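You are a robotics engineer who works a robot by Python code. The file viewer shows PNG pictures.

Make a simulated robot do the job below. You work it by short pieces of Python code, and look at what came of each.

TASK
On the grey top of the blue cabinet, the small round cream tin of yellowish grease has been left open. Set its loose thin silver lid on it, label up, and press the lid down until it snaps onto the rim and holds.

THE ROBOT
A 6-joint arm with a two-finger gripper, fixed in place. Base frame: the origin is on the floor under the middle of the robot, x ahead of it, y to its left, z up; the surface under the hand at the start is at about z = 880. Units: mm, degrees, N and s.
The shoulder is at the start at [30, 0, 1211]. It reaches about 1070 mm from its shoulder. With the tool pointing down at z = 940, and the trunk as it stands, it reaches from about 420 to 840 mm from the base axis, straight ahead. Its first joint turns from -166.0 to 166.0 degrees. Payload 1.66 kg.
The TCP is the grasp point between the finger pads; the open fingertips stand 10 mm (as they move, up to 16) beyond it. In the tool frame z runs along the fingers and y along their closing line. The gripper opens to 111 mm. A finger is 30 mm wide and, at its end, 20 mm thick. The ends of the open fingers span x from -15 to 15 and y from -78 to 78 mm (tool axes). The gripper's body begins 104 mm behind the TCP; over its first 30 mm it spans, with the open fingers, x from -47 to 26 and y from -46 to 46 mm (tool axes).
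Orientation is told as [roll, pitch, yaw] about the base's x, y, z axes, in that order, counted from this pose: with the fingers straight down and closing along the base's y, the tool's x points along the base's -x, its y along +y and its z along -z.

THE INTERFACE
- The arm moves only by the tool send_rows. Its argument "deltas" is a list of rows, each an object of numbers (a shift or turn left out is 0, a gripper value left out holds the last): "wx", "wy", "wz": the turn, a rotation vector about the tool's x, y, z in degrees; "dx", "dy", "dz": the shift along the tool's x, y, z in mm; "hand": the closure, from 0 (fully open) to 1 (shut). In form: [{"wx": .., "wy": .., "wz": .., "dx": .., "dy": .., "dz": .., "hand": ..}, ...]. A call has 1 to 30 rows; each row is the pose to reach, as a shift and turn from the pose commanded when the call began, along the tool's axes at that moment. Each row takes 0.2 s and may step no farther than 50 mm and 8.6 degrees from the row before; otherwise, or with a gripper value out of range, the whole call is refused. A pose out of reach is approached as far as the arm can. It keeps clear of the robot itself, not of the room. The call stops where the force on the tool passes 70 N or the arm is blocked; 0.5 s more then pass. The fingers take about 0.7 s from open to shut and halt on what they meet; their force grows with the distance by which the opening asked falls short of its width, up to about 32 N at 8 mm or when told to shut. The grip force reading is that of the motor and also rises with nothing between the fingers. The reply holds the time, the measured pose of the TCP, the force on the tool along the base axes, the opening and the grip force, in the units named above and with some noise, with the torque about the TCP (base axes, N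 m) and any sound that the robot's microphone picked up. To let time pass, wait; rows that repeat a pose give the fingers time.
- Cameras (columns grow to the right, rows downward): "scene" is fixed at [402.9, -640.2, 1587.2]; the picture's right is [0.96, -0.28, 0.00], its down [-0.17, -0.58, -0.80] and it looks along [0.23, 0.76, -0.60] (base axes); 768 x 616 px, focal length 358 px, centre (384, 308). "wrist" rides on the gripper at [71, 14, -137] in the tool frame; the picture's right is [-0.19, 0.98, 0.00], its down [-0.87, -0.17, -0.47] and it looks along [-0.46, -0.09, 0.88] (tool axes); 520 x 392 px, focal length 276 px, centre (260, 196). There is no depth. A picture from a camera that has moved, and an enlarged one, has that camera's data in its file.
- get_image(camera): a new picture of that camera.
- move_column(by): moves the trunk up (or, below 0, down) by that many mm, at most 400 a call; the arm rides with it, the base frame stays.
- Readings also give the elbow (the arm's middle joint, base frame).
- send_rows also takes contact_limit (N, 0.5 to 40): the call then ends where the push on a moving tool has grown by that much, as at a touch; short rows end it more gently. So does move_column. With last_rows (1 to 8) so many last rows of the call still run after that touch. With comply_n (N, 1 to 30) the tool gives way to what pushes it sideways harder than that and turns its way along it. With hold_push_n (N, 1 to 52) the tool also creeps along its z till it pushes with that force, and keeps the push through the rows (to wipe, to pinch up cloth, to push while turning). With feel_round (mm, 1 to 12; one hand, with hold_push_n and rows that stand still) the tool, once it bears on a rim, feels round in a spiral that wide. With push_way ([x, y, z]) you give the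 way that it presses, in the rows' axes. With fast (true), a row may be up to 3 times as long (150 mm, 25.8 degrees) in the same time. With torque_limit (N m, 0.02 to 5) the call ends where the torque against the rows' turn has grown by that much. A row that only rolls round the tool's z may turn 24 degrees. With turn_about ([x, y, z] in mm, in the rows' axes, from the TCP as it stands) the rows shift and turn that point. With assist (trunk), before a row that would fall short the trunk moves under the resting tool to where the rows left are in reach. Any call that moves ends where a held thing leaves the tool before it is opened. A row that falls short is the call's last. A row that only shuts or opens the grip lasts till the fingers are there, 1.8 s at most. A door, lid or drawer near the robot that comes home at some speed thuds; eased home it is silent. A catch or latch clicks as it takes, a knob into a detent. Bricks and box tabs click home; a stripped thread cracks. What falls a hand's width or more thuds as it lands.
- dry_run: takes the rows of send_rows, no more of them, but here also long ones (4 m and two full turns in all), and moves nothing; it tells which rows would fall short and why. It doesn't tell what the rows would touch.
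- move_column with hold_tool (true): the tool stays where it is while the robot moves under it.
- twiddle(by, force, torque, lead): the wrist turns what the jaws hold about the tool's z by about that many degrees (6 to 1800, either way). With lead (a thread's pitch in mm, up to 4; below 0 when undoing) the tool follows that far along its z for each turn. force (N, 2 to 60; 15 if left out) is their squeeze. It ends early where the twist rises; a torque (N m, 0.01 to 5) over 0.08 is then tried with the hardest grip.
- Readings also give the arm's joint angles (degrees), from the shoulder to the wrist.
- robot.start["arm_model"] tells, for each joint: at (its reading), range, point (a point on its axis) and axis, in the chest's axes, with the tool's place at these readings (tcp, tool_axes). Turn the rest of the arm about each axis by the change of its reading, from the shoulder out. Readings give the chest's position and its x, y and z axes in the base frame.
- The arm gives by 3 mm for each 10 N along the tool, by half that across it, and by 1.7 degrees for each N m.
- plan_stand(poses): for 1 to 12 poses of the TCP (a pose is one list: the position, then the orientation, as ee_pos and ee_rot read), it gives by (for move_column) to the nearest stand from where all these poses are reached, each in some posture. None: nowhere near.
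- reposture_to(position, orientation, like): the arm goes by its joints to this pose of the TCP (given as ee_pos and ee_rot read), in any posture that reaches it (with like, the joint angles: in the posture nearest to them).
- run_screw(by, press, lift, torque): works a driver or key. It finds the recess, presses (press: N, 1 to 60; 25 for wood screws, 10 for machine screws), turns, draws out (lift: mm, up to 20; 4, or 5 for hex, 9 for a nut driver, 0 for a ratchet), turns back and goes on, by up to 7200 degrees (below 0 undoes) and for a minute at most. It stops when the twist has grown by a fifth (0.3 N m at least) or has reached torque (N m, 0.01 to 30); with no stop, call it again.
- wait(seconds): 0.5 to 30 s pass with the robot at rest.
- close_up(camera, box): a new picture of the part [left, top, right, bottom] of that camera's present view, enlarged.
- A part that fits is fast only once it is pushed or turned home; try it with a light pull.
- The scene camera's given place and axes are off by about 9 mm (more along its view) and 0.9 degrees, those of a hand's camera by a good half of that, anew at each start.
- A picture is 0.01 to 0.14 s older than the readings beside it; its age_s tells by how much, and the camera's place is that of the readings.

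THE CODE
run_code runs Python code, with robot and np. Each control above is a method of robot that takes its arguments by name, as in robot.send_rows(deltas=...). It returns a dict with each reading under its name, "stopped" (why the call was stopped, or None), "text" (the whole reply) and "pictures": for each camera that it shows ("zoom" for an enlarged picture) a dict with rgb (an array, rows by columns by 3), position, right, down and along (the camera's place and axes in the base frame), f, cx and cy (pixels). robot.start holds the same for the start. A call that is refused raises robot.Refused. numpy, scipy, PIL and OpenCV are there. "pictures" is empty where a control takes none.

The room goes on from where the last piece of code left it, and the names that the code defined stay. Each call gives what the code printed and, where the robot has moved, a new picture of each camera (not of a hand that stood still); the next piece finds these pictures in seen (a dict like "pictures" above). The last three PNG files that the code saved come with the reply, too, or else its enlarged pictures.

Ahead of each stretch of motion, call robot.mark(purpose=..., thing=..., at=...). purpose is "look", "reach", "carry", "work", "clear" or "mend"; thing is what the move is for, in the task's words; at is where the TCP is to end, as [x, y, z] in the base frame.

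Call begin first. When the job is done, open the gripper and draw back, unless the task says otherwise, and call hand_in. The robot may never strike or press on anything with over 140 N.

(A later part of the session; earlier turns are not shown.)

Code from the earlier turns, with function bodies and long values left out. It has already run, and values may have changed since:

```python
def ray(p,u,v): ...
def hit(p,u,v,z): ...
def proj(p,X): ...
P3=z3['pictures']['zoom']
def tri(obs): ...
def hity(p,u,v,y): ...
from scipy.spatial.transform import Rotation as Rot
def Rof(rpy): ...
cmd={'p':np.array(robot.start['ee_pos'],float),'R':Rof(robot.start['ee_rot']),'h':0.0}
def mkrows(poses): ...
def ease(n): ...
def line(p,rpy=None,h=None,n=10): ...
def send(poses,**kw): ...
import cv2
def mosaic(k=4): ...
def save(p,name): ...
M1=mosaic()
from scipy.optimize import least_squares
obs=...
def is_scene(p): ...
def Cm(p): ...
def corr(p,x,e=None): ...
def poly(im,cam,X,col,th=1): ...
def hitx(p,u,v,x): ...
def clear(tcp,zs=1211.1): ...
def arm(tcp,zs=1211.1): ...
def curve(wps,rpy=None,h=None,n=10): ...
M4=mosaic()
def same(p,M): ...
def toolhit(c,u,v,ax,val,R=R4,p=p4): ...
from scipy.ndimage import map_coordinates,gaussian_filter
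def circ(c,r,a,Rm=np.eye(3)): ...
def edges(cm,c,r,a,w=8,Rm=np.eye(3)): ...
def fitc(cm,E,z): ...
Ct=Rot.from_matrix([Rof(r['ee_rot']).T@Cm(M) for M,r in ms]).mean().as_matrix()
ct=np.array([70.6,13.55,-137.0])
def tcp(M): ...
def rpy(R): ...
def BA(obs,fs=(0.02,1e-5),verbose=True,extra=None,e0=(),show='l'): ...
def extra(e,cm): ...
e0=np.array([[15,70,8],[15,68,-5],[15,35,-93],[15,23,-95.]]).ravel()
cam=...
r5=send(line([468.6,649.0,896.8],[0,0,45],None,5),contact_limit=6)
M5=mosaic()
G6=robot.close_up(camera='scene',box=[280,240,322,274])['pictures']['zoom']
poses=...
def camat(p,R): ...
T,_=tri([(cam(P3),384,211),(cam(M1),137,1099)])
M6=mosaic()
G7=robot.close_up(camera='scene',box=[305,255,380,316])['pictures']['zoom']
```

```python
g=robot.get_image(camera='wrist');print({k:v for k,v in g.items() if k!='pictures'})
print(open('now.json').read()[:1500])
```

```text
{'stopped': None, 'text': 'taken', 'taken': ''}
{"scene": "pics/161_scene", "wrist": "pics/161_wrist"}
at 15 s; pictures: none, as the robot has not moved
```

View /workdir/runs/start0/m6.png

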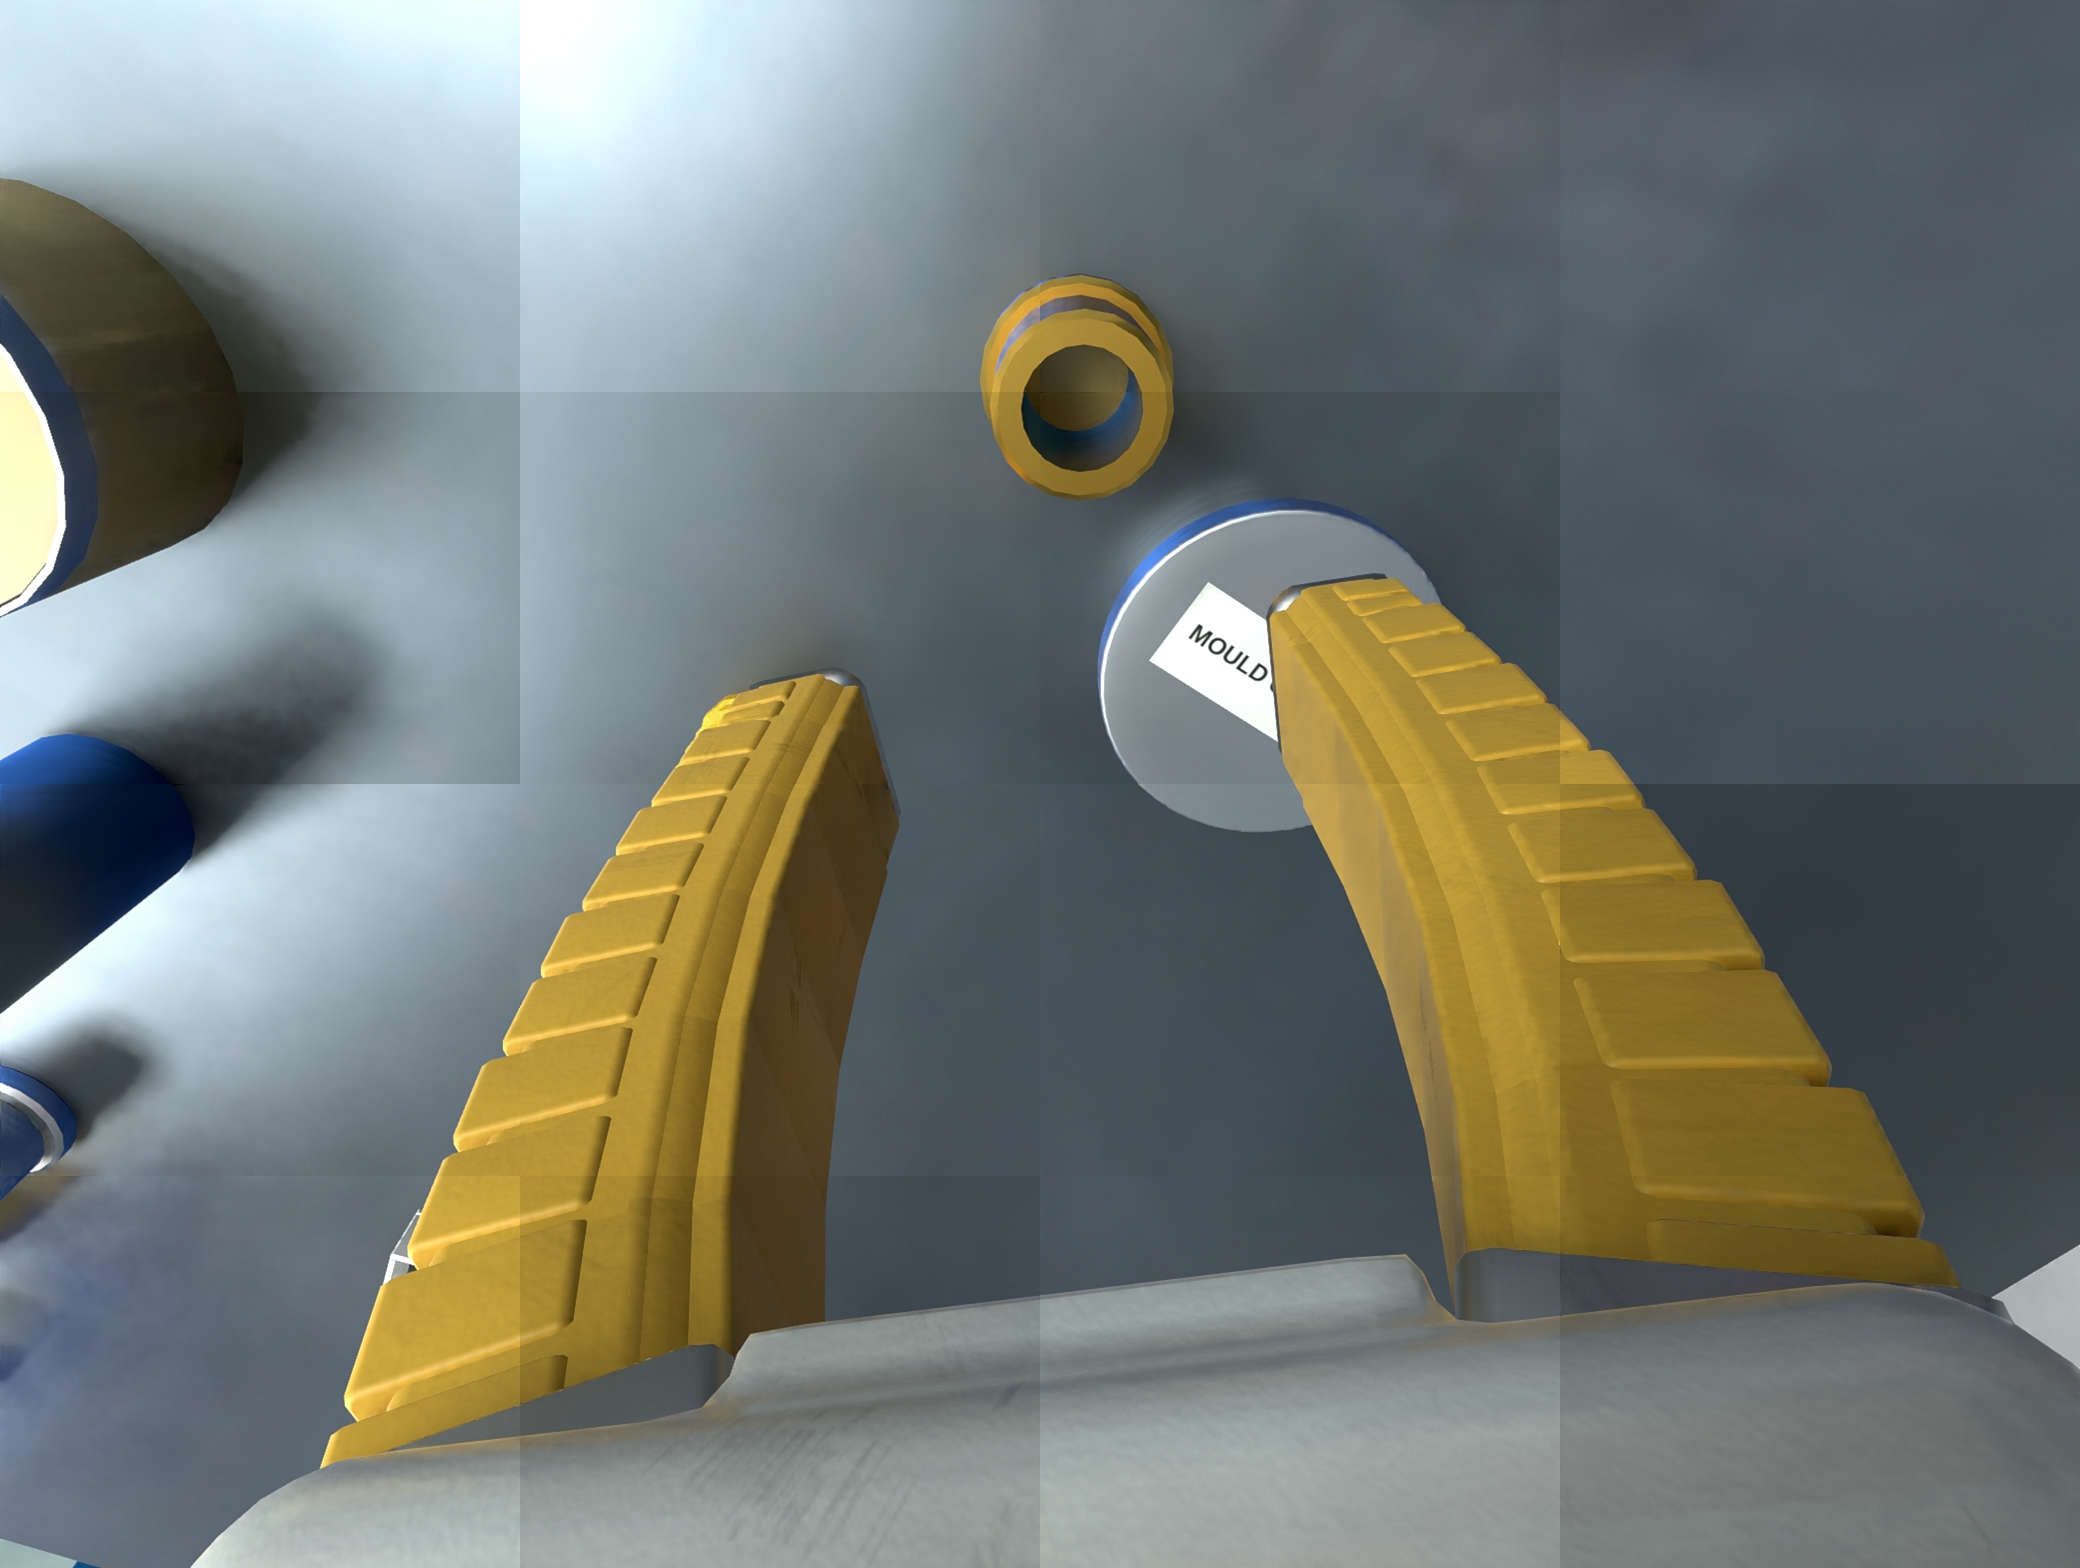

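```python
obs['l1'].append((M5,426.5+550,247.5+350));obs['l2'].append((M5,696+550,424+350));obs['l3'].append((M5,619+550,513+350));obs['l4'].append((M5,354.5+550,351.5+350))
obs['bush'].append((M6,1082,410))
def BA(obs,fs=(0.02,1e-5),verbose=True,extra=None,e0=(),show='l',pn=(0.15,0.02)):
    names=list(obs);X0=np.array([tri(obs[n])[0] for n in names]);ne=len(e0)
    key=lambda p:tuple(np.round(p['position']/3))
    ims={}
    for n in names:
        for p,u,v in obs[n]:
            if not is_scene(p): ims.setdefault(key(p),len(ims))
    o=14+6*len(ims)
    def cam(p,x): return corr(p,x,x[14+6*ims[key(p)]:20+6*ims[key(p)]] if key(p) in ims else None)
    def res(x):
        r=[x[:3]/[6,6,10],x[3:6]/0.6,x[6:9]/3.5,x[9:12]/0.35,x[12:14]/fs,(x[14:o].reshape(-1,6)/np.repeat(pn,3)).ravel()];cache={}
        def cm(p):
            if id(p) not in cache: cache[id(p)]=cam(p,x)
            return cache[id(p)]
        for i,n in enumerate(names):
            X=x[o+3*i:o+3+3*i]
            for p,u,v in obs[n]: r.append((proj(cm(p),X)[0]-[u,v])/0.6)
            if n=='l1': r.append([(X[2]-889)/0.1])
        if extra: r.append(extra(x[len(x)-ne:],cm))
        return np.concatenate(r)
    s=least_squares(res,np.r_[np.zeros(o),X0.ravel(),e0],x_scale='jac')
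    sd=np.sqrt(np.diag(np.linalg.inv(s.jac.T@s.jac)))
    print('cost',s.cost,'\n',s.x[:12],s.x[12:14]*100,'\n',sd[:12],sd[12:14]*100,'\n',s.x[14:o].reshape(-1,6))
    if ne: print('extra',s.x[-ne:].reshape(-1,3),extra(s.x[-ne:],lambda p:cam(p,s.x)))
    out={n:s.x[o+3*i:o+3+3*i] for i,n in enumerate(names)}
    for i,n in enumerate(names):
        if verbose or n[0] in show: print(n,out[n],sd[o+3*i:o+3+3*i],[np.round(proj(cam(p,s.x),out[n])[0]-[u,v],1).tolist() for p,u,v in obs[n]])
    return s.x[:14],out,(lambda p:cam(p,s.x))
for fs in ((0.02,0.02),(0.02,1e-5)):
    cal,pts,cam=BA(obs,fs=fs,verbose=False,extra=extra,e0=e0,show='lbcn')
    for n,o in {'L1':[(cam(M5),703,705),(cam(G6),541,412)],'R1':[(cam(M5),1438,577),(cam(G6),189,316)],'Ltip':[(cam(M5),712,694),(cam(G6),541,430)],'Rtip':[(cam(M5),1328,577),(cam(G6),243,351)]}.items():
        X,e=tri(o);print(n,X,tcp(M5)[1].T@(X-tcp(M5)[0]),np.linalg.norm(e[0])*2)
    print('tin',tri([(cam(P3),384,211),(cam(M1),137,1099)]))
G8=robot.close_up(camera='scene',box=[288,255,330,289])['pictures']['zoom']
```

```text
cost 42.474475233362035 
 [-3.75  0.81  9.95  0.41  0.78  0.3  -5.66  2.32 -3.71 -0.21  0.12 -0.21] [ 0.77 -0.23] 
 [2.22 2.15 6.32 0.1  0.1  0.08 0.17 0.51 0.62 0.05 0.04 0.04] [0.66 0.22] 
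 [[-0.11  0.05 -0.09 -0.01 -0.01  0.01]
 [ 0.25  0.11  0.19 -0.01  0.03  0.  ]
 [-0.23 -0.16 -0.02  0.02 -0.02 -0.  ]
 [-0.02 -0.18 -0.06  0.01 -0.   -0.  ]
 [ 0.08  0.36 -0.02 -0.02  0.01 -0.01]
 [ 0.02 -0.17 -0.02  0.01  0.   -0.  ]]
extra [[ 14.36  69.64   3.18]
 [ 15.34  67.16 -10.87]
 [ 14.98  33.31 -97.18]
 [ 14.91  22.68 -99.04]] [ 0.58  0.46  0.46 -0.03 -0.09 -1.01 -0.45 -1.01 -0.33  0.77 -0.46  0.22
 -0.15 -0.32  0.55  0.64 -0.02  0.02 -0.02 -0.02 -0.2  -0.59 -0.04  0.56
 -0.91  0.48 -0.03 -0.13]
cyl [346.58 481.39 949.58] [0.41 0.25 0.43] [[-0.0, 0.2], [0.4, 0.2], [-0.0, 0.4], [-0.2, -0.3]]
nip2 [430.91 330.8  907.83] [0.52 0.36 0.47] [[-0.5, 0.2], [0.3, 0.3], [-0.5, 0.2]]
cone [130.62 341.08 920.24] [0.47 0.35 0.75] [[-0.3, -0.4], [0.6, -0.4]]
nip [107.94 462.44 908.65] [0.42 0.32 0.82] [[-0.0, -0.1], [0.1, -0.1]]
bush [461.7  475.17 913.86] [0.37 0.3  0.37] [[0.1, 0.5], [0.6, -0.0], [0.4, 0.3], [-0.1, -0.5]]
l1 [459.53 624.85 889.  ] [0.32 0.29 0.1 ] [[0.4, -0.6], [0.3, -0.3], [-0.5, -0.2], [0.0, 0.2], [-0.0, -0.1]]
l2 [459.67 674.62 889.13] [0.32 0.36 0.28] [[0.1, 0.6], [0.4, -0.1], [-0.3, -0.6], [-0.2, 0.3], [0.4, -0.5]]
l3 [479.49 674.78 889.  ] [0.34 0.36 0.28] [[-0.7, -0.2], [0.2, -0.2], [-0.2, -0.3], [0.7, 0.4], [-0.2, -0.3]]
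l4 [479.39 624.8  888.97] [0.34 0.3  0.25] [[0.3, -0.2], [-0.7, 0.5], [-0.2, 0.1], [-0.1, 0.4]]
cyl2 [664.8  345.13 949.66] [0.69 0.48 0.5 ] [[-0.0, -0.2], [0.2, -0.4]]
cone2 [667.89 469.12 919.57] [0.67 0.44 0.47] [[-0.0, 0.1], [-0.0, 0.1]]
L1 [495.41 600.18 891.67] [ 14.99 -53.3    7.59] 0.1423918831607179
R1 [419.91 676.73 889.3 ] [14.18 54.22  9.3 ] 0.32331534224196556
Ltip [495.19 600.3  887.01] [ 15.06 -53.03  12.25] 0.9226608713086245
Rtip [430.23 666.55 883.05] [14.09 39.77 15.64] 1.3284861856850998
tin (array([570.7 , 314.8 , 923.64]), [array([-0.55, -0.25, -0.5 ]), array([0.55, 0.25, 0.5 ])])
cost 43.023860695471484 
 [-3.69  0.91 10.85  0.41  0.77  0.31 -5.7   2.14 -4.21 -0.24  0.12 -0.2 ] [ 0.72 -0.  ] 
 [2.22 2.15 6.26 0.1  0.1  0.08 0.17 0.48 0.39 0.05 0.04 0.04] [0.66 0.  ] 
 [[-0.08  0.04 -0.11 -0.01 -0.01  0.01]
 [ 0.24  0.1   0.19 -0.01  0.03  0.  ]
 [-0.26 -0.17 -0.02  0.02 -0.03  0.  ]
 [-0.01 -0.15 -0.05  0.01 -0.   -0.  ]
 [ 0.09  0.36 -0.01 -0.02  0.01 -0.01]
 [ 0.02 -0.17 -0.01  0.01  0.   -0.  ]]
extra [[ 14.48  69.68   3.2 ]
 [ 15.46  67.22 -10.85]
 [ 15.03  33.46 -97.22]
 [ 14.96  22.78 -99.1 ]] [ 0.54  0.49  0.5  -0.02 -0.16 -0.96 -0.54 -0.98 -0.36  0.8  -0.4   0.24
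 -0.22 -0.26  0.41  0.67  0.04  0.04  0.03 -0.04 -0.13 -0.58  0.02  0.55
 -0.75  0.66  0.04 -0.06]
cyl [346.54 481.36 949.53] [0.41 0.25 0.42] [[0.0, 0.3], [0.3, 0.2], [-0.1, 0.4], [-0.1, -0.3]]
nip2 [430.89 330.89 907.71] [0.52 0.35 0.45] [[-0.5, 0.3], [0.3, 0.2], [-0.5, 0.2]]
cone [130.68 341.15 920.23] [0.47 0.34 0.75] [[-0.3, -0.4], [0.7, -0.5]]
nip [108.01 462.4  908.71] [0.41 0.32 0.82] [[-0.1, -0.1], [0.2, -0.1]]
bush [461.65 475.16 913.75] [0.36 0.29 0.35] [[0.2, 0.5], [0.7, 0.1], [0.3, 0.2], [-0.0, -0.4]]
l1 [459.45 624.77 889.  ] [0.31 0.28 0.1 ] [[0.4, -0.6], [0.2, -0.3], [-0.7, -0.2], [0.1, 0.2], [0.0, -0.1]]
l2 [459.59 674.55 889.13] [0.31 0.35 0.28] [[0.2, 0.6], [0.4, -0.1], [-0.3, -0.6], [-0.2, 0.3], [0.4, -0.5]]
l3 [479.42 674.71 888.99] [0.34 0.36 0.28] [[-0.5, -0.1], [0.2, -0.2], [-0.3, -0.3], [0.7, 0.4], [-0.3, -0.3]]
l4 [479.32 624.72 888.96] [0.33 0.29 0.25] [[0.3, -0.2], [-0.7, 0.5], [-0.2, 0.1], [-0.1, 0.4]]
cyl2 [664.74 345.24 949.48] [0.69 0.47 0.47] [[-0.0, -0.2], [0.2, -0.4]]
cone2 [667.81 469.19 919.4 ] [0.67 0.43 0.44] [[-0.0, 0.1], [-0.1, 0.1]]
L1 [495.33 600.08 891.67] [ 15.11 -53.31   7.59] 0.15116088894994548
R1 [419.83 676.66 889.3 ] [14.29 54.24  9.3 ] 0.29107651461224093
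Ltip [495.11 600.21 887.01] [ 15.18 -53.04  12.25] 0.9327912423394361
Rtip [430.15 666.48 883.05] [14.2  39.78 15.64] 1.3469787159209499
tin (array([570.65, 314.92, 923.47]), [array([-0.54, -0.24, -0.49]), array([0.54, 0.24, 0.49])])
at 15 s; pictures: 163_zoom.png
```

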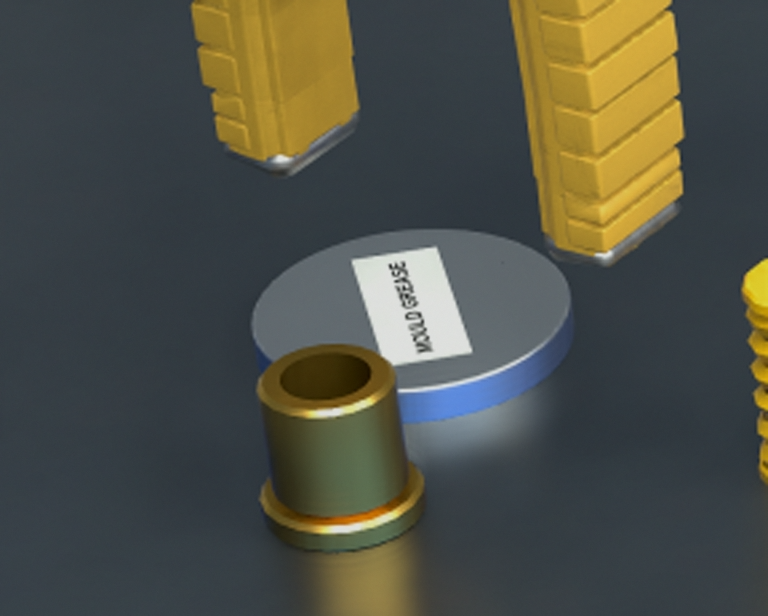

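```python
m6=cam(M6);m1=cam(M1);p3=cam(P3);g8=cam(G8)
print(tri([(m6,1149,660.5),(g8,472,352.5)]))
a=hit(m6,1208.5,582.5,889);d=hit(m6,1149,660.5,889);e=(d-a)/np.linalg.norm(d-a);Ln=(a+d)/2+24.95*np.array([-e[1],e[0],0]);print(a,d,Ln,(hit(g8,352,260,889)+hit(g8,472,352.5,889))/2)
E=edges(m6,Ln,35.8,np.radians(np.arange(-30,45,3)),6);print(fitc(m6,E,889))
X=np.array([hit(m6,u,v,888.5) for u,v in E]);print(np.linalg.norm(X[:,:2]-Ln[:2],axis=1))
L=np.mean([pts[k] for k in ('l1','l2','l3','l4')],0)
E=edges(cam(M4),L,36,np.radians(np.arange(-50,130,3)),8);print(L,fitc(cam(M4),E,889),fitc(cam(M4),E,888.3))
# tin: outer rim edge, far half, in each picture
def show(cm,items,box,k,name):
    x0,y0,x1,y1=box;im=cv2.resize(cm['rgb'][y0:y1,x0:x1],None,fx=k,fy=k,interpolation=cv2.INTER_CUBIC)
    q=dict(cm);q['f']=cm['f']*k;q['cx']=(cm['cx']-x0)*k;q['cy']=(cm['cy']-y0)*k
    for X,col in items:
        for u,v in proj(q,X): cv2.circle(im,(int((u-.5)*16),int((v-.5)*16)),20,col,-1,cv2.LINE_AA,4)
    save(im,name)
aa=np.radians(np.arange(0,360,5))
T=np.array([570.65,314.9,923.5])
it=[(circ(T,34,aa),(255,0,0)),(circ([T[0],T[1],880],34.5,aa),(0,255,0))]
show(m1,it,(0,900,360,1200),3,'a.png');show(m6,it,(0,150,300,650),2,'b.png');show(p3,it,(180,90,600,500),2,'c.png')
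```

```text
(array([496.9 , 518.06, 889.23]), [array([-0.13, -0.01, -0.04]), array([0.13, 0.01, 0.04])])
[477.3  517.89 889.  ] [497.1  518.16 889.  ] [486.86 542.97 889.  ] [486.49 543.03 889.  ]
(array([486.2 , 542.37,  36.11]), np.float64(0.03793105098826288))
[35.93 35.83 35.85 35.8  35.76 35.94 35.78 35.73 35.74 35.64 35.7  35.65
 35.54 35.61 35.49 35.56 35.56 35.5  35.57 35.51 35.64 35.58 35.52 35.59
 35.46]
[469.44 649.69 889.02] (array([469.1 , 649.49,  35.85]), np.float64(0.028275423101959518)) (array([469.36, 649.68,  36.  ]), np.float64(0.028399758908879136))
at 15 s; pictures: a.png, b.png, c.png
```

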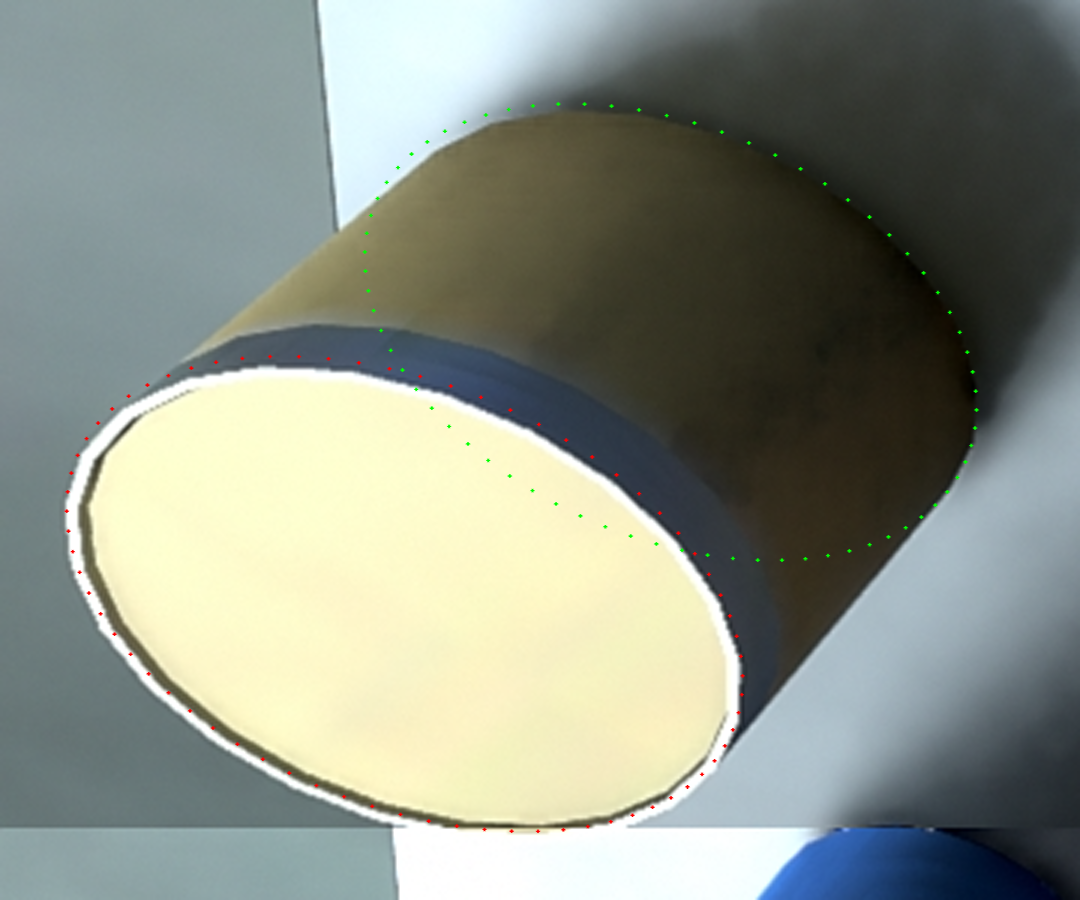

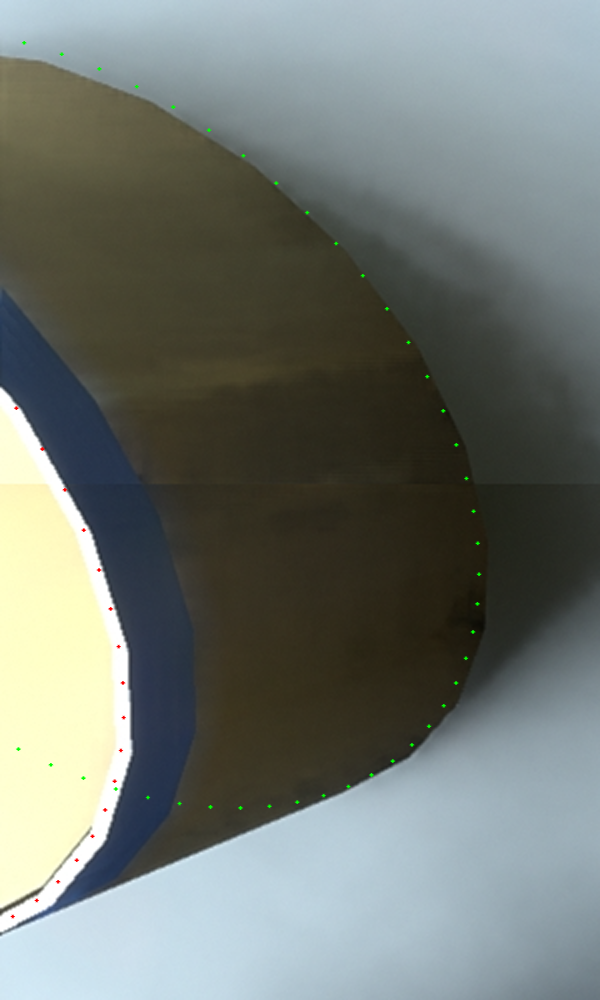

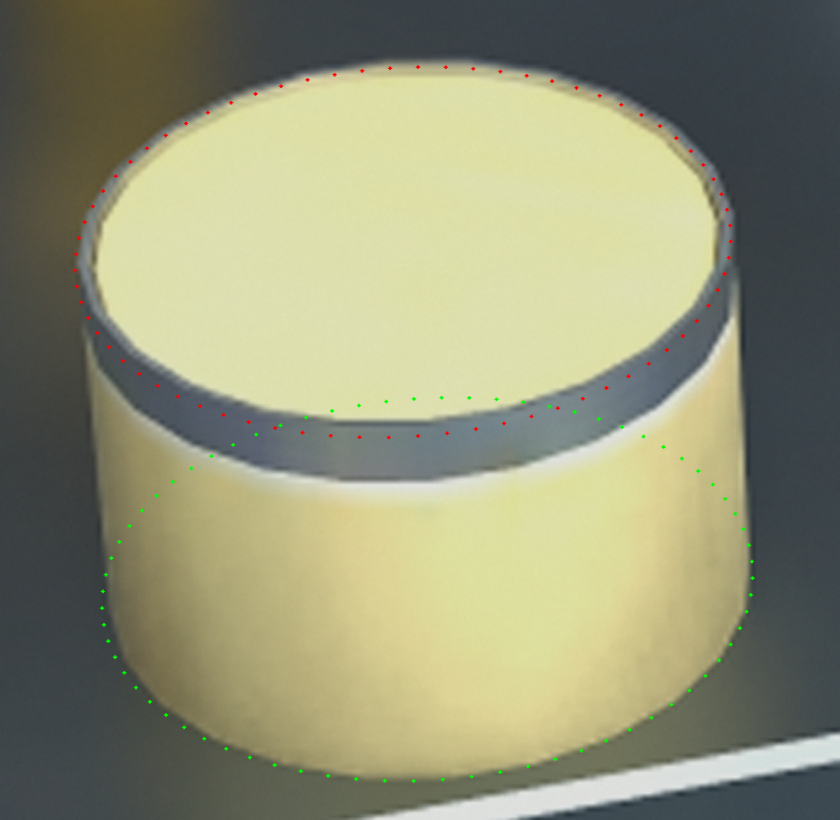

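```python
E1=np.array([(66,520),(78,455),(120,408),(190,378),(280,366),(370,373),(450,393),(530,425),(600,467),(660,515),(705,570),(742,675),(740,725),(715,770),(675,805),(460,829),(380,813),(300,787),(220,747),(150,692),(100,628),(72,565)])/3+[0,900]
E6=np.array([(2,388),(48,447),(93,530),(129,648),(132,750),(106,838),(52,905),(5,932)])/2+[0,150]
E3=np.array([(77,262),(90,210),(130,160),(200,110),(300,73),(430,59),(540,70),(640,103),(705,155),(733,215)])/2+[180,90]
def fit3(sets,x0):
    f=lambda x:np.concatenate([np.linalg.norm(np.array([hit(c,u,v,x[2]) for u,v in E])[:,:2]-x[:2],axis=1)-x[3] for c,E in sets])
    s=least_squares(f,x0,loss='soft_l1',f_scale=0.3);return s.x,s.fun.std()
for sets in ([(m1,E1),(m6,E6),(p3,E3)],[(m1,E1),(p3,E3)],[(m6,E6),(p3,E3)],[(m1,E1),(m6,E6)]): print(fit3(sets,np.r_[T,34]))
cmd['p']=tcp(M6)[0].copy()
poses=curve([[491,522,948],[486.8,541,925],[486.8,543,903]],None,0.23,7)
print(cmd['p'],[(p.round(0).tolist(),min(clear(p,1078.5).values())) for p,_,_ in poses])
```

```text
(array([571.14, 315.35, 923.99,  34.24]), np.float64(0.401611453393039))
(array([571.13, 315.26, 924.08,  34.16]), np.float64(0.34273360384553775))
(array([571.14, 315.83, 923.73,  34.1 ]), np.float64(0.20503728963019702))
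(array([569.13, 316.65, 925.73,  34.07]), np.float64(0.3958739946106745))
[495.82 496.96 958.03] [([495.0, 501.0, 957.0], 43), ([493.0, 512.0, 954.0], 35), ([490.0, 525.0, 946.0], 29), ([487.0, 538.0, 933.0], 33), ([487.0, 542.0, 918.0], 45), ([487.0, 543.0, 907.0], 56), ([487.0, 543.0, 903.0], 60)]
at 15 s; pictures: none, as the robot has not moved
```

```python
T=np.array([571.1,315.5,924.0])
robot.mark(purpose='mend',thing='thin silver lid',at=[486.7,542.9,894])
r8=send(poses)
if not r8['stopped']:
    r9=send([([486.8,543,z],cmd['R'],None) for z in (900,897.5,895.8,894.6,893.7,893.2)],contact_limit=3)
M7=mosaic();save(M7['rgb'][350:1150,550:1650],'a.png');print(tcp(M7)[0],rpy(tcp(M7)[1]))
G9=robot.close_up(camera='scene',box=[288,255,330,289])['pictures']['zoom'];save(G9,'b.png')
```

```text
time: 16.6
ee_pos: [486.9, 542.8, 902.6]
ee_rot: [0.1, 0.0, 45.1]
ft_force: [-0.5, 0.2, 0.2]
moment: [0.03, 0.02, -0.02]
grip_width: 85.0
grip_force: 0.7
joint angles: [-49.9, 52.8, 0.0, 116.0, 0.0, 89.9, 4.9]
elbow: [222.6, 227.9, 1303.9]
joints allow a turn about the tool's z of: [160.0, -170.0]
trunk travel left (down, up): [-76.0, 514.0]
chest position: [0.4, -0.6, 1078.4]
chest axes: [[1.0, 0.0, -0.0001], [0.0, 1.0, 0.0], [0.0001, 0.0, 1.0]]
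stops so far: 1
time: 18.0
ee_pos: [487.1, 542.2, 893.7]
ee_rot: [0.0, -0.1, 45.0]
ft_force: [0.6, 1.2, 2.8]
moment: [0.0, 0.01, 0.02]
grip_width: 85.0
grip_force: 1.3
joint angles: [-49.9, 53.6, 0.0, 117.0, 0.0, 89.9, 4.9]
elbow: [226.6, 230.0, 1301.2]
joints allow a turn about the tool's z of: [160.0, -170.0]
trunk travel left (down, up): [-76.0, 514.0]
chest position: [0.2, -0.7, 1078.5]
chest axes: [[1.0, 0.0, 0.0001], [0.0, 1.0, 0.0001], [-0.0001, -0.0001, 1.0]]
stops so far: 1
[488.22 541.72 894.49] [ 0.01 -0.16 44.91]
at 18 s; pictures: scene, wrist, a.png, b.png
```

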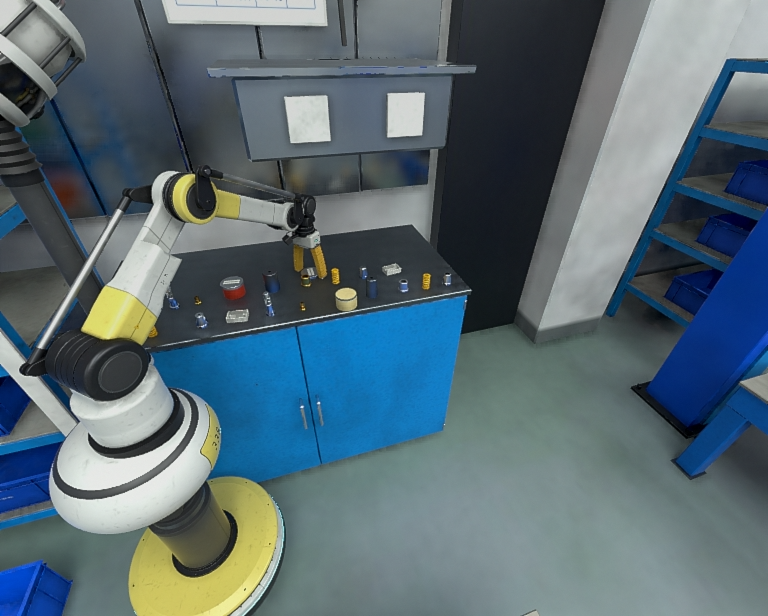

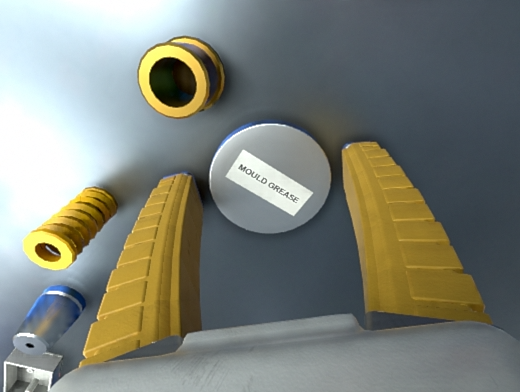

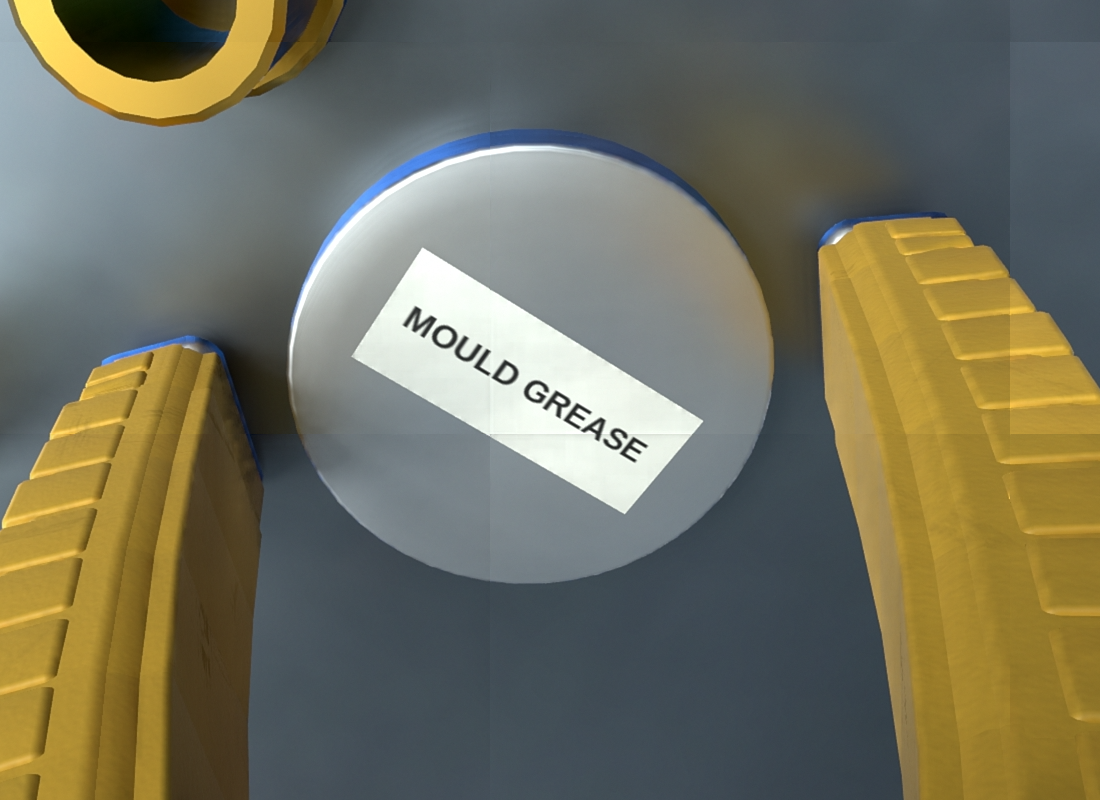

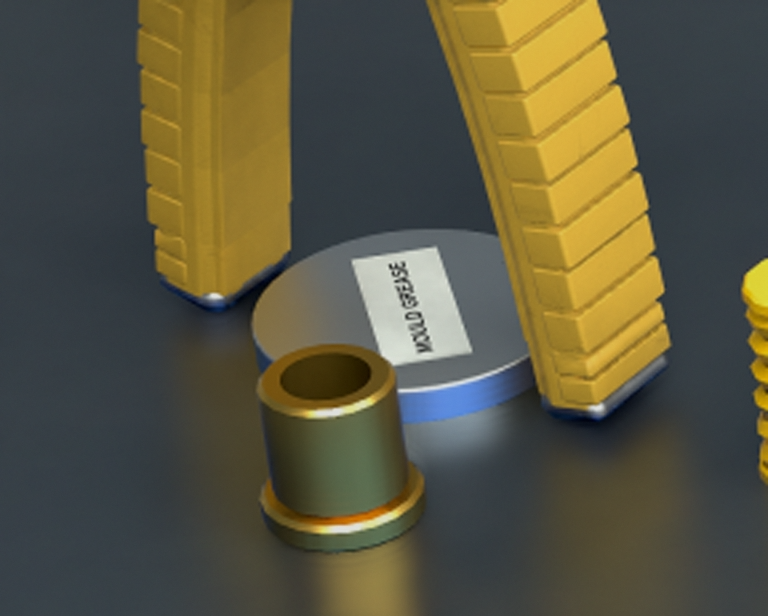

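```python
r10=send([(cmd['p'],cmd['R'],0.41)])
Z0=robot.close_up(camera='wrist',box=[180,110,360,246])['pictures']['zoom']
if r10['grip_force']>5:
    robot.mark(purpose='carry',thing='thin silver lid',at=[571,315.5,935])
    r11=send(line([487.5,542,925],None,None,5))
Z1=robot.close_up(camera='wrist',box=[180,110,360,246])['pictures']['zoom']
G10=robot.close_up(camera='scene',box=[288,245,330,279])['pictures']['zoom']
```

```text
time: 19.2
ee_pos: [485.7, 542.5, 894.9]
ee_rot: [0.0, -0.1, 45.0]
ft_force: [0.0, 0.3, 6.6]
mean force: [-0.28, 1.12, 4.66]
moment: [0.02, 0.04, 0.03]
grip_width: 69.4
grip_force: 12.2
joint angles: [-49.9, 53.4, 0.0, 116.9, 0.0, 89.9, 4.9]
elbow: [222.8, 232.1, 1300.7]
joints allow a turn about the tool's z of: [160.0, -170.0]
trunk travel left (down, up): [-76.0, 514.0]
chest position: [-0.0, -0.9, 1078.5]
chest axes: [[1.0, 0.0, 0.0003], [0.0, 1.0, 0.0003], [-0.0003, -0.0003, 1.0]]
stops so far: 1
time: 20.6
ee_pos: [486.7, 541.3, 926.0]
ee_rot: [0.0, -0.1, 45.0]
ft_force: [0.0, 0.3, 0.2]
moment: [0.0, 0.01, 0.0]
grip_width: 68.8
grip_force: 10.3
joint angles: [-49.9, 51.1, 0.0, 113.5, -0.1, 89.9, 4.8]
elbow: [215.6, 221.8, 1310.6]
joints allow a turn about the tool's z of: [160.0, -170.0]
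trunk travel left (down, up): [-76.0, 514.0]
chest position: [0.3, -0.6, 1078.4]
chest axes: [[1.0, 0.0, 0.0], [0.0, 1.0, 0.0], [0.0, 0.0, 1.0]]
stops so far: 1
at 21 s; pictures: scene, wrist, 185_zoom.png, 187_zoom.png, 188_zoom.png
```

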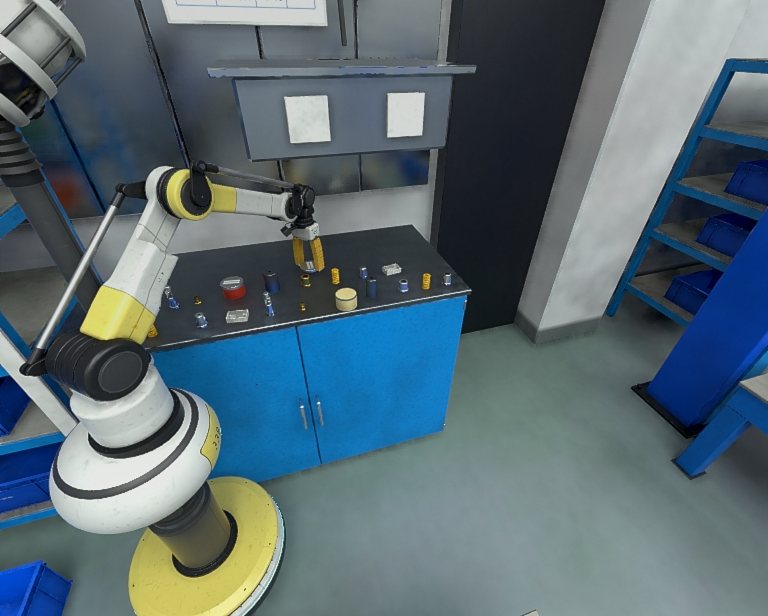

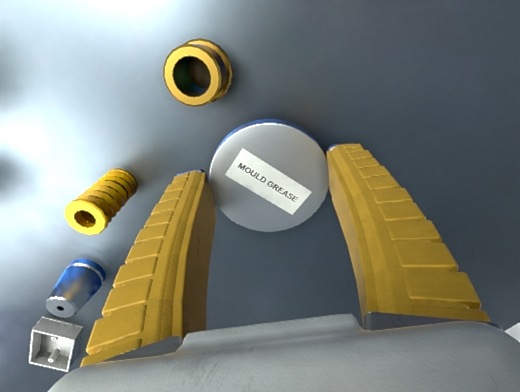

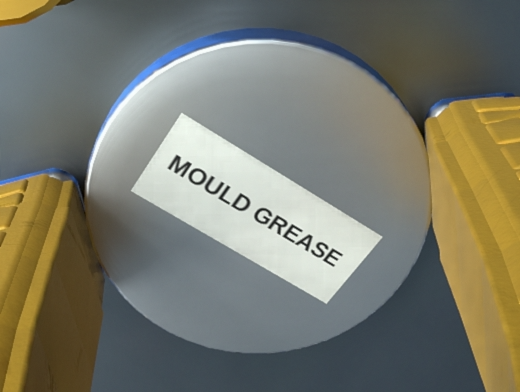

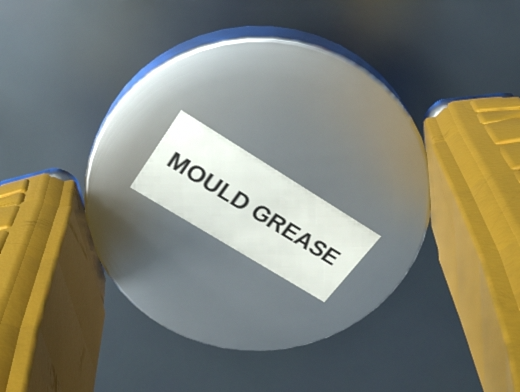

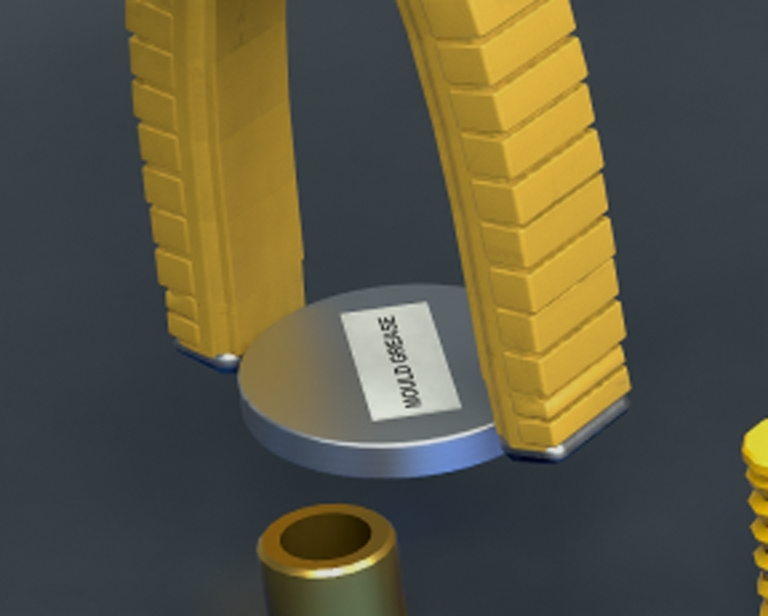

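```python
def refine_quad(img,C,w=5):
    im=gaussian_filter(img.astype(float).mean(2),0.7);C=np.array(C,float)
    for it in range(2):
        lines=[];c0=C.mean(0)
        for i in range(4):
            a,b=C[i],C[(i+1)%4];d=(b-a)/np.linalg.norm(b-a);n=np.array([d[1],-d[0]])
            if n@(c0-a)<0:n=-n
            s=np.arange(-w,w+.01,0.1);P=[]
            for t_ in np.linspace(0.12,0.88,30):
                q=a+t_*(b-a)+s[:,None]*n;v=map_coordinates(im,[q[:,1]-.5,q[:,0]-.5],order=1);g=gaussian_filter(np.gradient(v),6);P.append(q[np.argmax(g)])
            vx,vy,x0,y0=cv2.fitLine(np.float32(P),cv2.DIST_HUBER,0,.01,.01).ravel();lines.append(np.cross([x0,y0,1.],[x0+100*vx,y0+100*vy,1.]))
        C=np.array([(lambda h:h[:2]/h[2])(np.cross(lines[i-1],lines[i])) for i in range(4)]);w=2.5
    return C
LB=np.array([[-9.95,-24.9,0],[-9.95,24.9,0],[9.95,24.9,0],[9.95,-24.9,0]])
def lidpose(views,x0,free=True):
    def f(x):
        Rm=Rot.from_rotvec(x[3:],degrees=True).as_matrix()
        return np.concatenate([(proj(c,x[:3]+LB@Rm.T)-C).ravel() for c,C in views]+[x[3:5]*(0.01 if free else 100)])
    s=least_squares(f,np.r_[x0,0,0,0]);return s.x,s.fun.std()
C0=refine_quad(Z0['rgb'],[(182,112),(383,237),(327,304),(131,190)]);C1=refine_quad(Z1['rgb'],[(181,110),(381,236),(325,302),(130,187)])
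CG=refine_quad(G10['rgb'],[(372,421),(341,314),(427,302),(461,407)])
for Z,C in ((Z0,C0),(Z1,C1)):
    p,R=tcp(Z)
    for free in (True,False):
        x,e=lidpose([(cam(Z),C)],p-[0,0,6],free);print(p,rpy(R),x,round(e,2),'in tool',R.T@(x[:3]-p))
x,e=lidpose([(cam(Z1),C1),(cam(G10),CG)],p-[0,0,6]);print(x,e,R.T@(x[:3]-p))
```

```text
[486.03 543.03 895.21] [-0.02 -0.17 44.85] [486.27 543.47 887.92   0.    -0.27   0.93] 0.05 in tool [-0.46  0.14  7.29]
[486.03 543.03 895.21] [-0.02 -0.17 44.85] [486.26 543.46 887.95  -0.    -0.     0.93] 0.08 in tool [-0.44  0.15  7.26]
[487.52 541.42 926.32] [-0.01 -0.09 44.95] [487.75 541.51 918.38   0.56   0.49   0.66] 0.06 in tool [-0.22 -0.09  7.94]
[487.52 541.42 926.32] [-0.01 -0.09 44.95] [487.63 541.46 918.68   0.     0.     0.46] 0.19 in tool [-0.1  -0.05  7.64]
[487.54 541.56 917.79   0.6    0.62   0.71] 1.3724528920667187 [-0.1   0.09  8.52]
at 21 s; pictures: none, as the robot has not moved
```

```python
poses=curve([[490,531,942],[499,497,957],[518,440,963],[538,392,962]],None,None,9)
print([(p.round(0).tolist(),min(clear(p,1078.5).values())) for p,_,_ in poses])
r12=send(poses)
Z2=robot.close_up(camera='wrist',box=[180,110,360,246])['pictures']['zoom']
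Z3=robot.close_up(camera='wrist',box=[60,65,240,201])['pictures']['zoom']
```

```text
[([488.0, 540.0, 930.0], 35), ([490.0, 531.0, 942.0], 28), ([495.0, 512.0, 953.0], 35), ([502.0, 486.0, 959.0], 47), ([512.0, 458.0, 962.0], 46), ([521.0, 431.0, 963.0], 47), ([530.0, 410.0, 963.0], 49), ([536.0, 397.0, 962.0], 54), ([538.0, 392.0, 962.0], 56)]
time: 22.8
ee_pos: [537.8, 392.5, 962.4]
ee_rot: [0.0, -0.2, 45.1]
ft_force: [-0.1, 0.4, -0.1]
moment: [0.03, 0.01, -0.01]
grip_width: 68.8
grip_force: 9.5
joint angles: [-37.6, 38.7, 0.0, 117.5, 0.1, 89.9, -7.4]
elbow: [215.9, 142.2, 1370.3]
joints allow a turn about the tool's z of: [180.0, -160.0]
trunk travel left (down, up): [-76.0, 514.0]
chest position: [0.3, -0.7, 1078.4]
chest axes: [[1.0, 0.0, 0.0], [0.0, 1.0, 0.0001], [0.0, -0.0001, 1.0]]
stops so far: 1
at 23 s; pictures: scene, wrist, 191_zoom.png, 192_zoom.png
```

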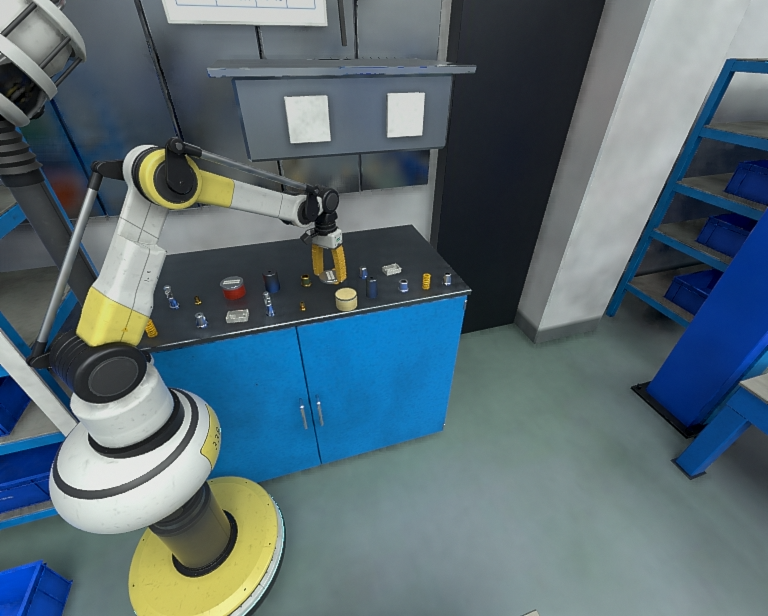

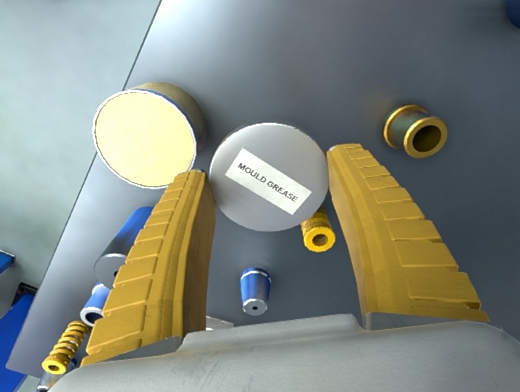

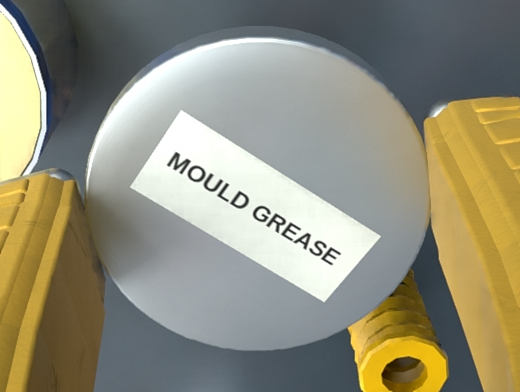

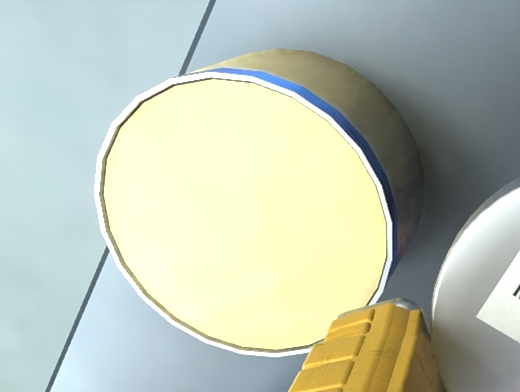

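```python
C2=refine_quad(Z2['rgb'],C1);p,R=tcp(Z2)
x,e=lidpose([(cam(Z2),C2)],p-[0,0,6]);print(p,rpy(R),x,e,R.T@(x[:3]-p))
Z4=robot.close_up(camera='wrist',box=[75,82,225,195])['pictures']['zoom'];z4c=cam(Z4)
# outer edge of the white rim: strongest fall of the blue channel going outward
def rim(cm,T,angs):
    im=gaussian_filter(cm['rgb'].astype(float).min(2),0.7);out=[];rr=np.arange(32.3,37,0.03)
    for a in np.radians(angs):
        P=proj(cm,T+rr[:,None]*[np.cos(a),np.sin(a),0]);v=map_coordinates(im,[P[:,1]-.5,P[:,0]-.5],order=1);out.append(P[np.argmin(gaussian_filter(np.gradient(v),5))])
    return np.array(out)
angs=np.r_[100:400:4]
E4=rim(z4c,T,angs);c,e=fitc(z4c,E4,924);print(c,e)
E4=rim(z4c,np.r_[c[:2],924],angs)
for z in (923,924,925): print(z,fitc(z4c,E4,z))
print(fit3([(m1,E1),(m6,E6),(p3,E3),(z4c,E4)],np.r_[T,34]))
show(z4c,[(np.array([hit(z4c,u,v,924) for u,v in E4]),(255,0,0))],(0,0,520,392),2,'a.png')
```

```text
[537.61 392.58 961.25] [ 0.11 -0.14 44.93] [537.88 392.71 953.2    0.82   0.48   0.69] 0.04777258800138885 [-0.26 -0.11  8.05]
[571.35 316.37  33.67] 0.07162206451278053
923 (array([571.85, 316.2 ,  33.85]), np.float64(0.07097246701140847))
924 (array([571.35, 316.37,  33.67]), np.float64(0.07062182078761481))
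925 (array([570.84, 316.54,  33.48]), np.float64(0.07027101016965531))
(array([571.35, 316.23, 923.88,  33.72]), np.float64(0.494530839232265))
at 23 s; pictures: a.png
```

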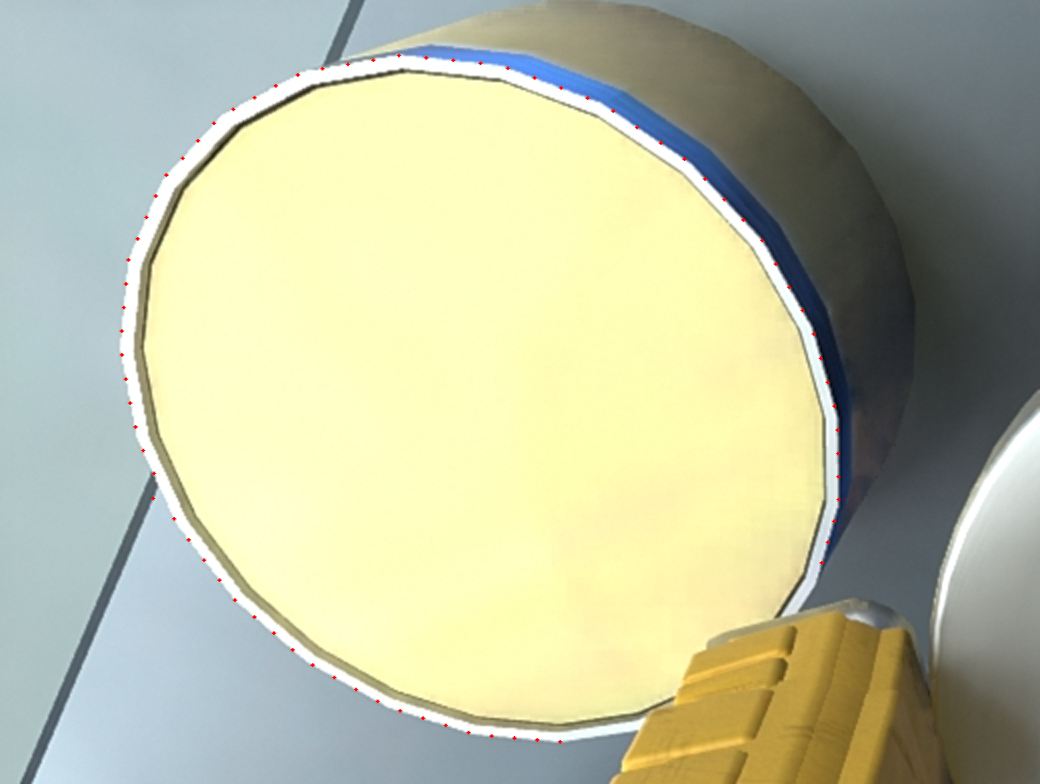

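```python
T=np.array([571.4,316.3,924.0])
robot.mark(purpose='carry',thing='thin silver lid',at=[571.1,316.2,934])
r13=send(curve([[562,337,957],[570,318.7,951],[571.1,316.2,946]],[-0.6,-0.1,45],None,8))
Z5=robot.close_up(camera='wrist',box=[180,100,360,236])['pictures']['zoom']
G11=robot.close_up(camera='scene',box=[322,276,370,316])['pictures']['zoom']
p,R=tcp(Z5);C5=refine_quad(Z5['rgb'],C2+[0,29])
x,e=lidpose([(cam(Z5),C5)],p-[0,0,6]);print(p,rpy(R),x,e,R.T@(x[:3]-p))
```

```text
time: 24.6
ee_pos: [570.8, 316.6, 945.5]
ee_rot: [-0.6, 0.0, 45.1]
ft_force: [-0.1, 0.9, 0.6]
moment: [0.02, 0.01, 0.03]
grip_width: 68.8
grip_force: 10.2
joint angles: [-30.5, 37.9, 0.0, 121.0, -0.6, 89.9, -14.6]
elbow: [228.7, 116.8, 1374.2]
joints allow a turn about the tool's z of: [180.0, -150.0]
trunk travel left (down, up): [-76.0, 514.0]
chest position: [0.4, -0.5, 1078.4]
chest axes: [[1.0, 0.0, -0.0001], [0.0, 1.0, -0.0001], [0.0001, 0.0001, 1.0]]
stops so far: 1
[571.52 316.38 946.76] [-0.47 -0.04 45.06] [571.8  316.41 938.84   0.21   0.24   0.79] 0.0265538207101525 [-0.21 -0.11  7.92]
at 25 s; pictures: scene, wrist, 196_zoom.png, 197_zoom.png
```

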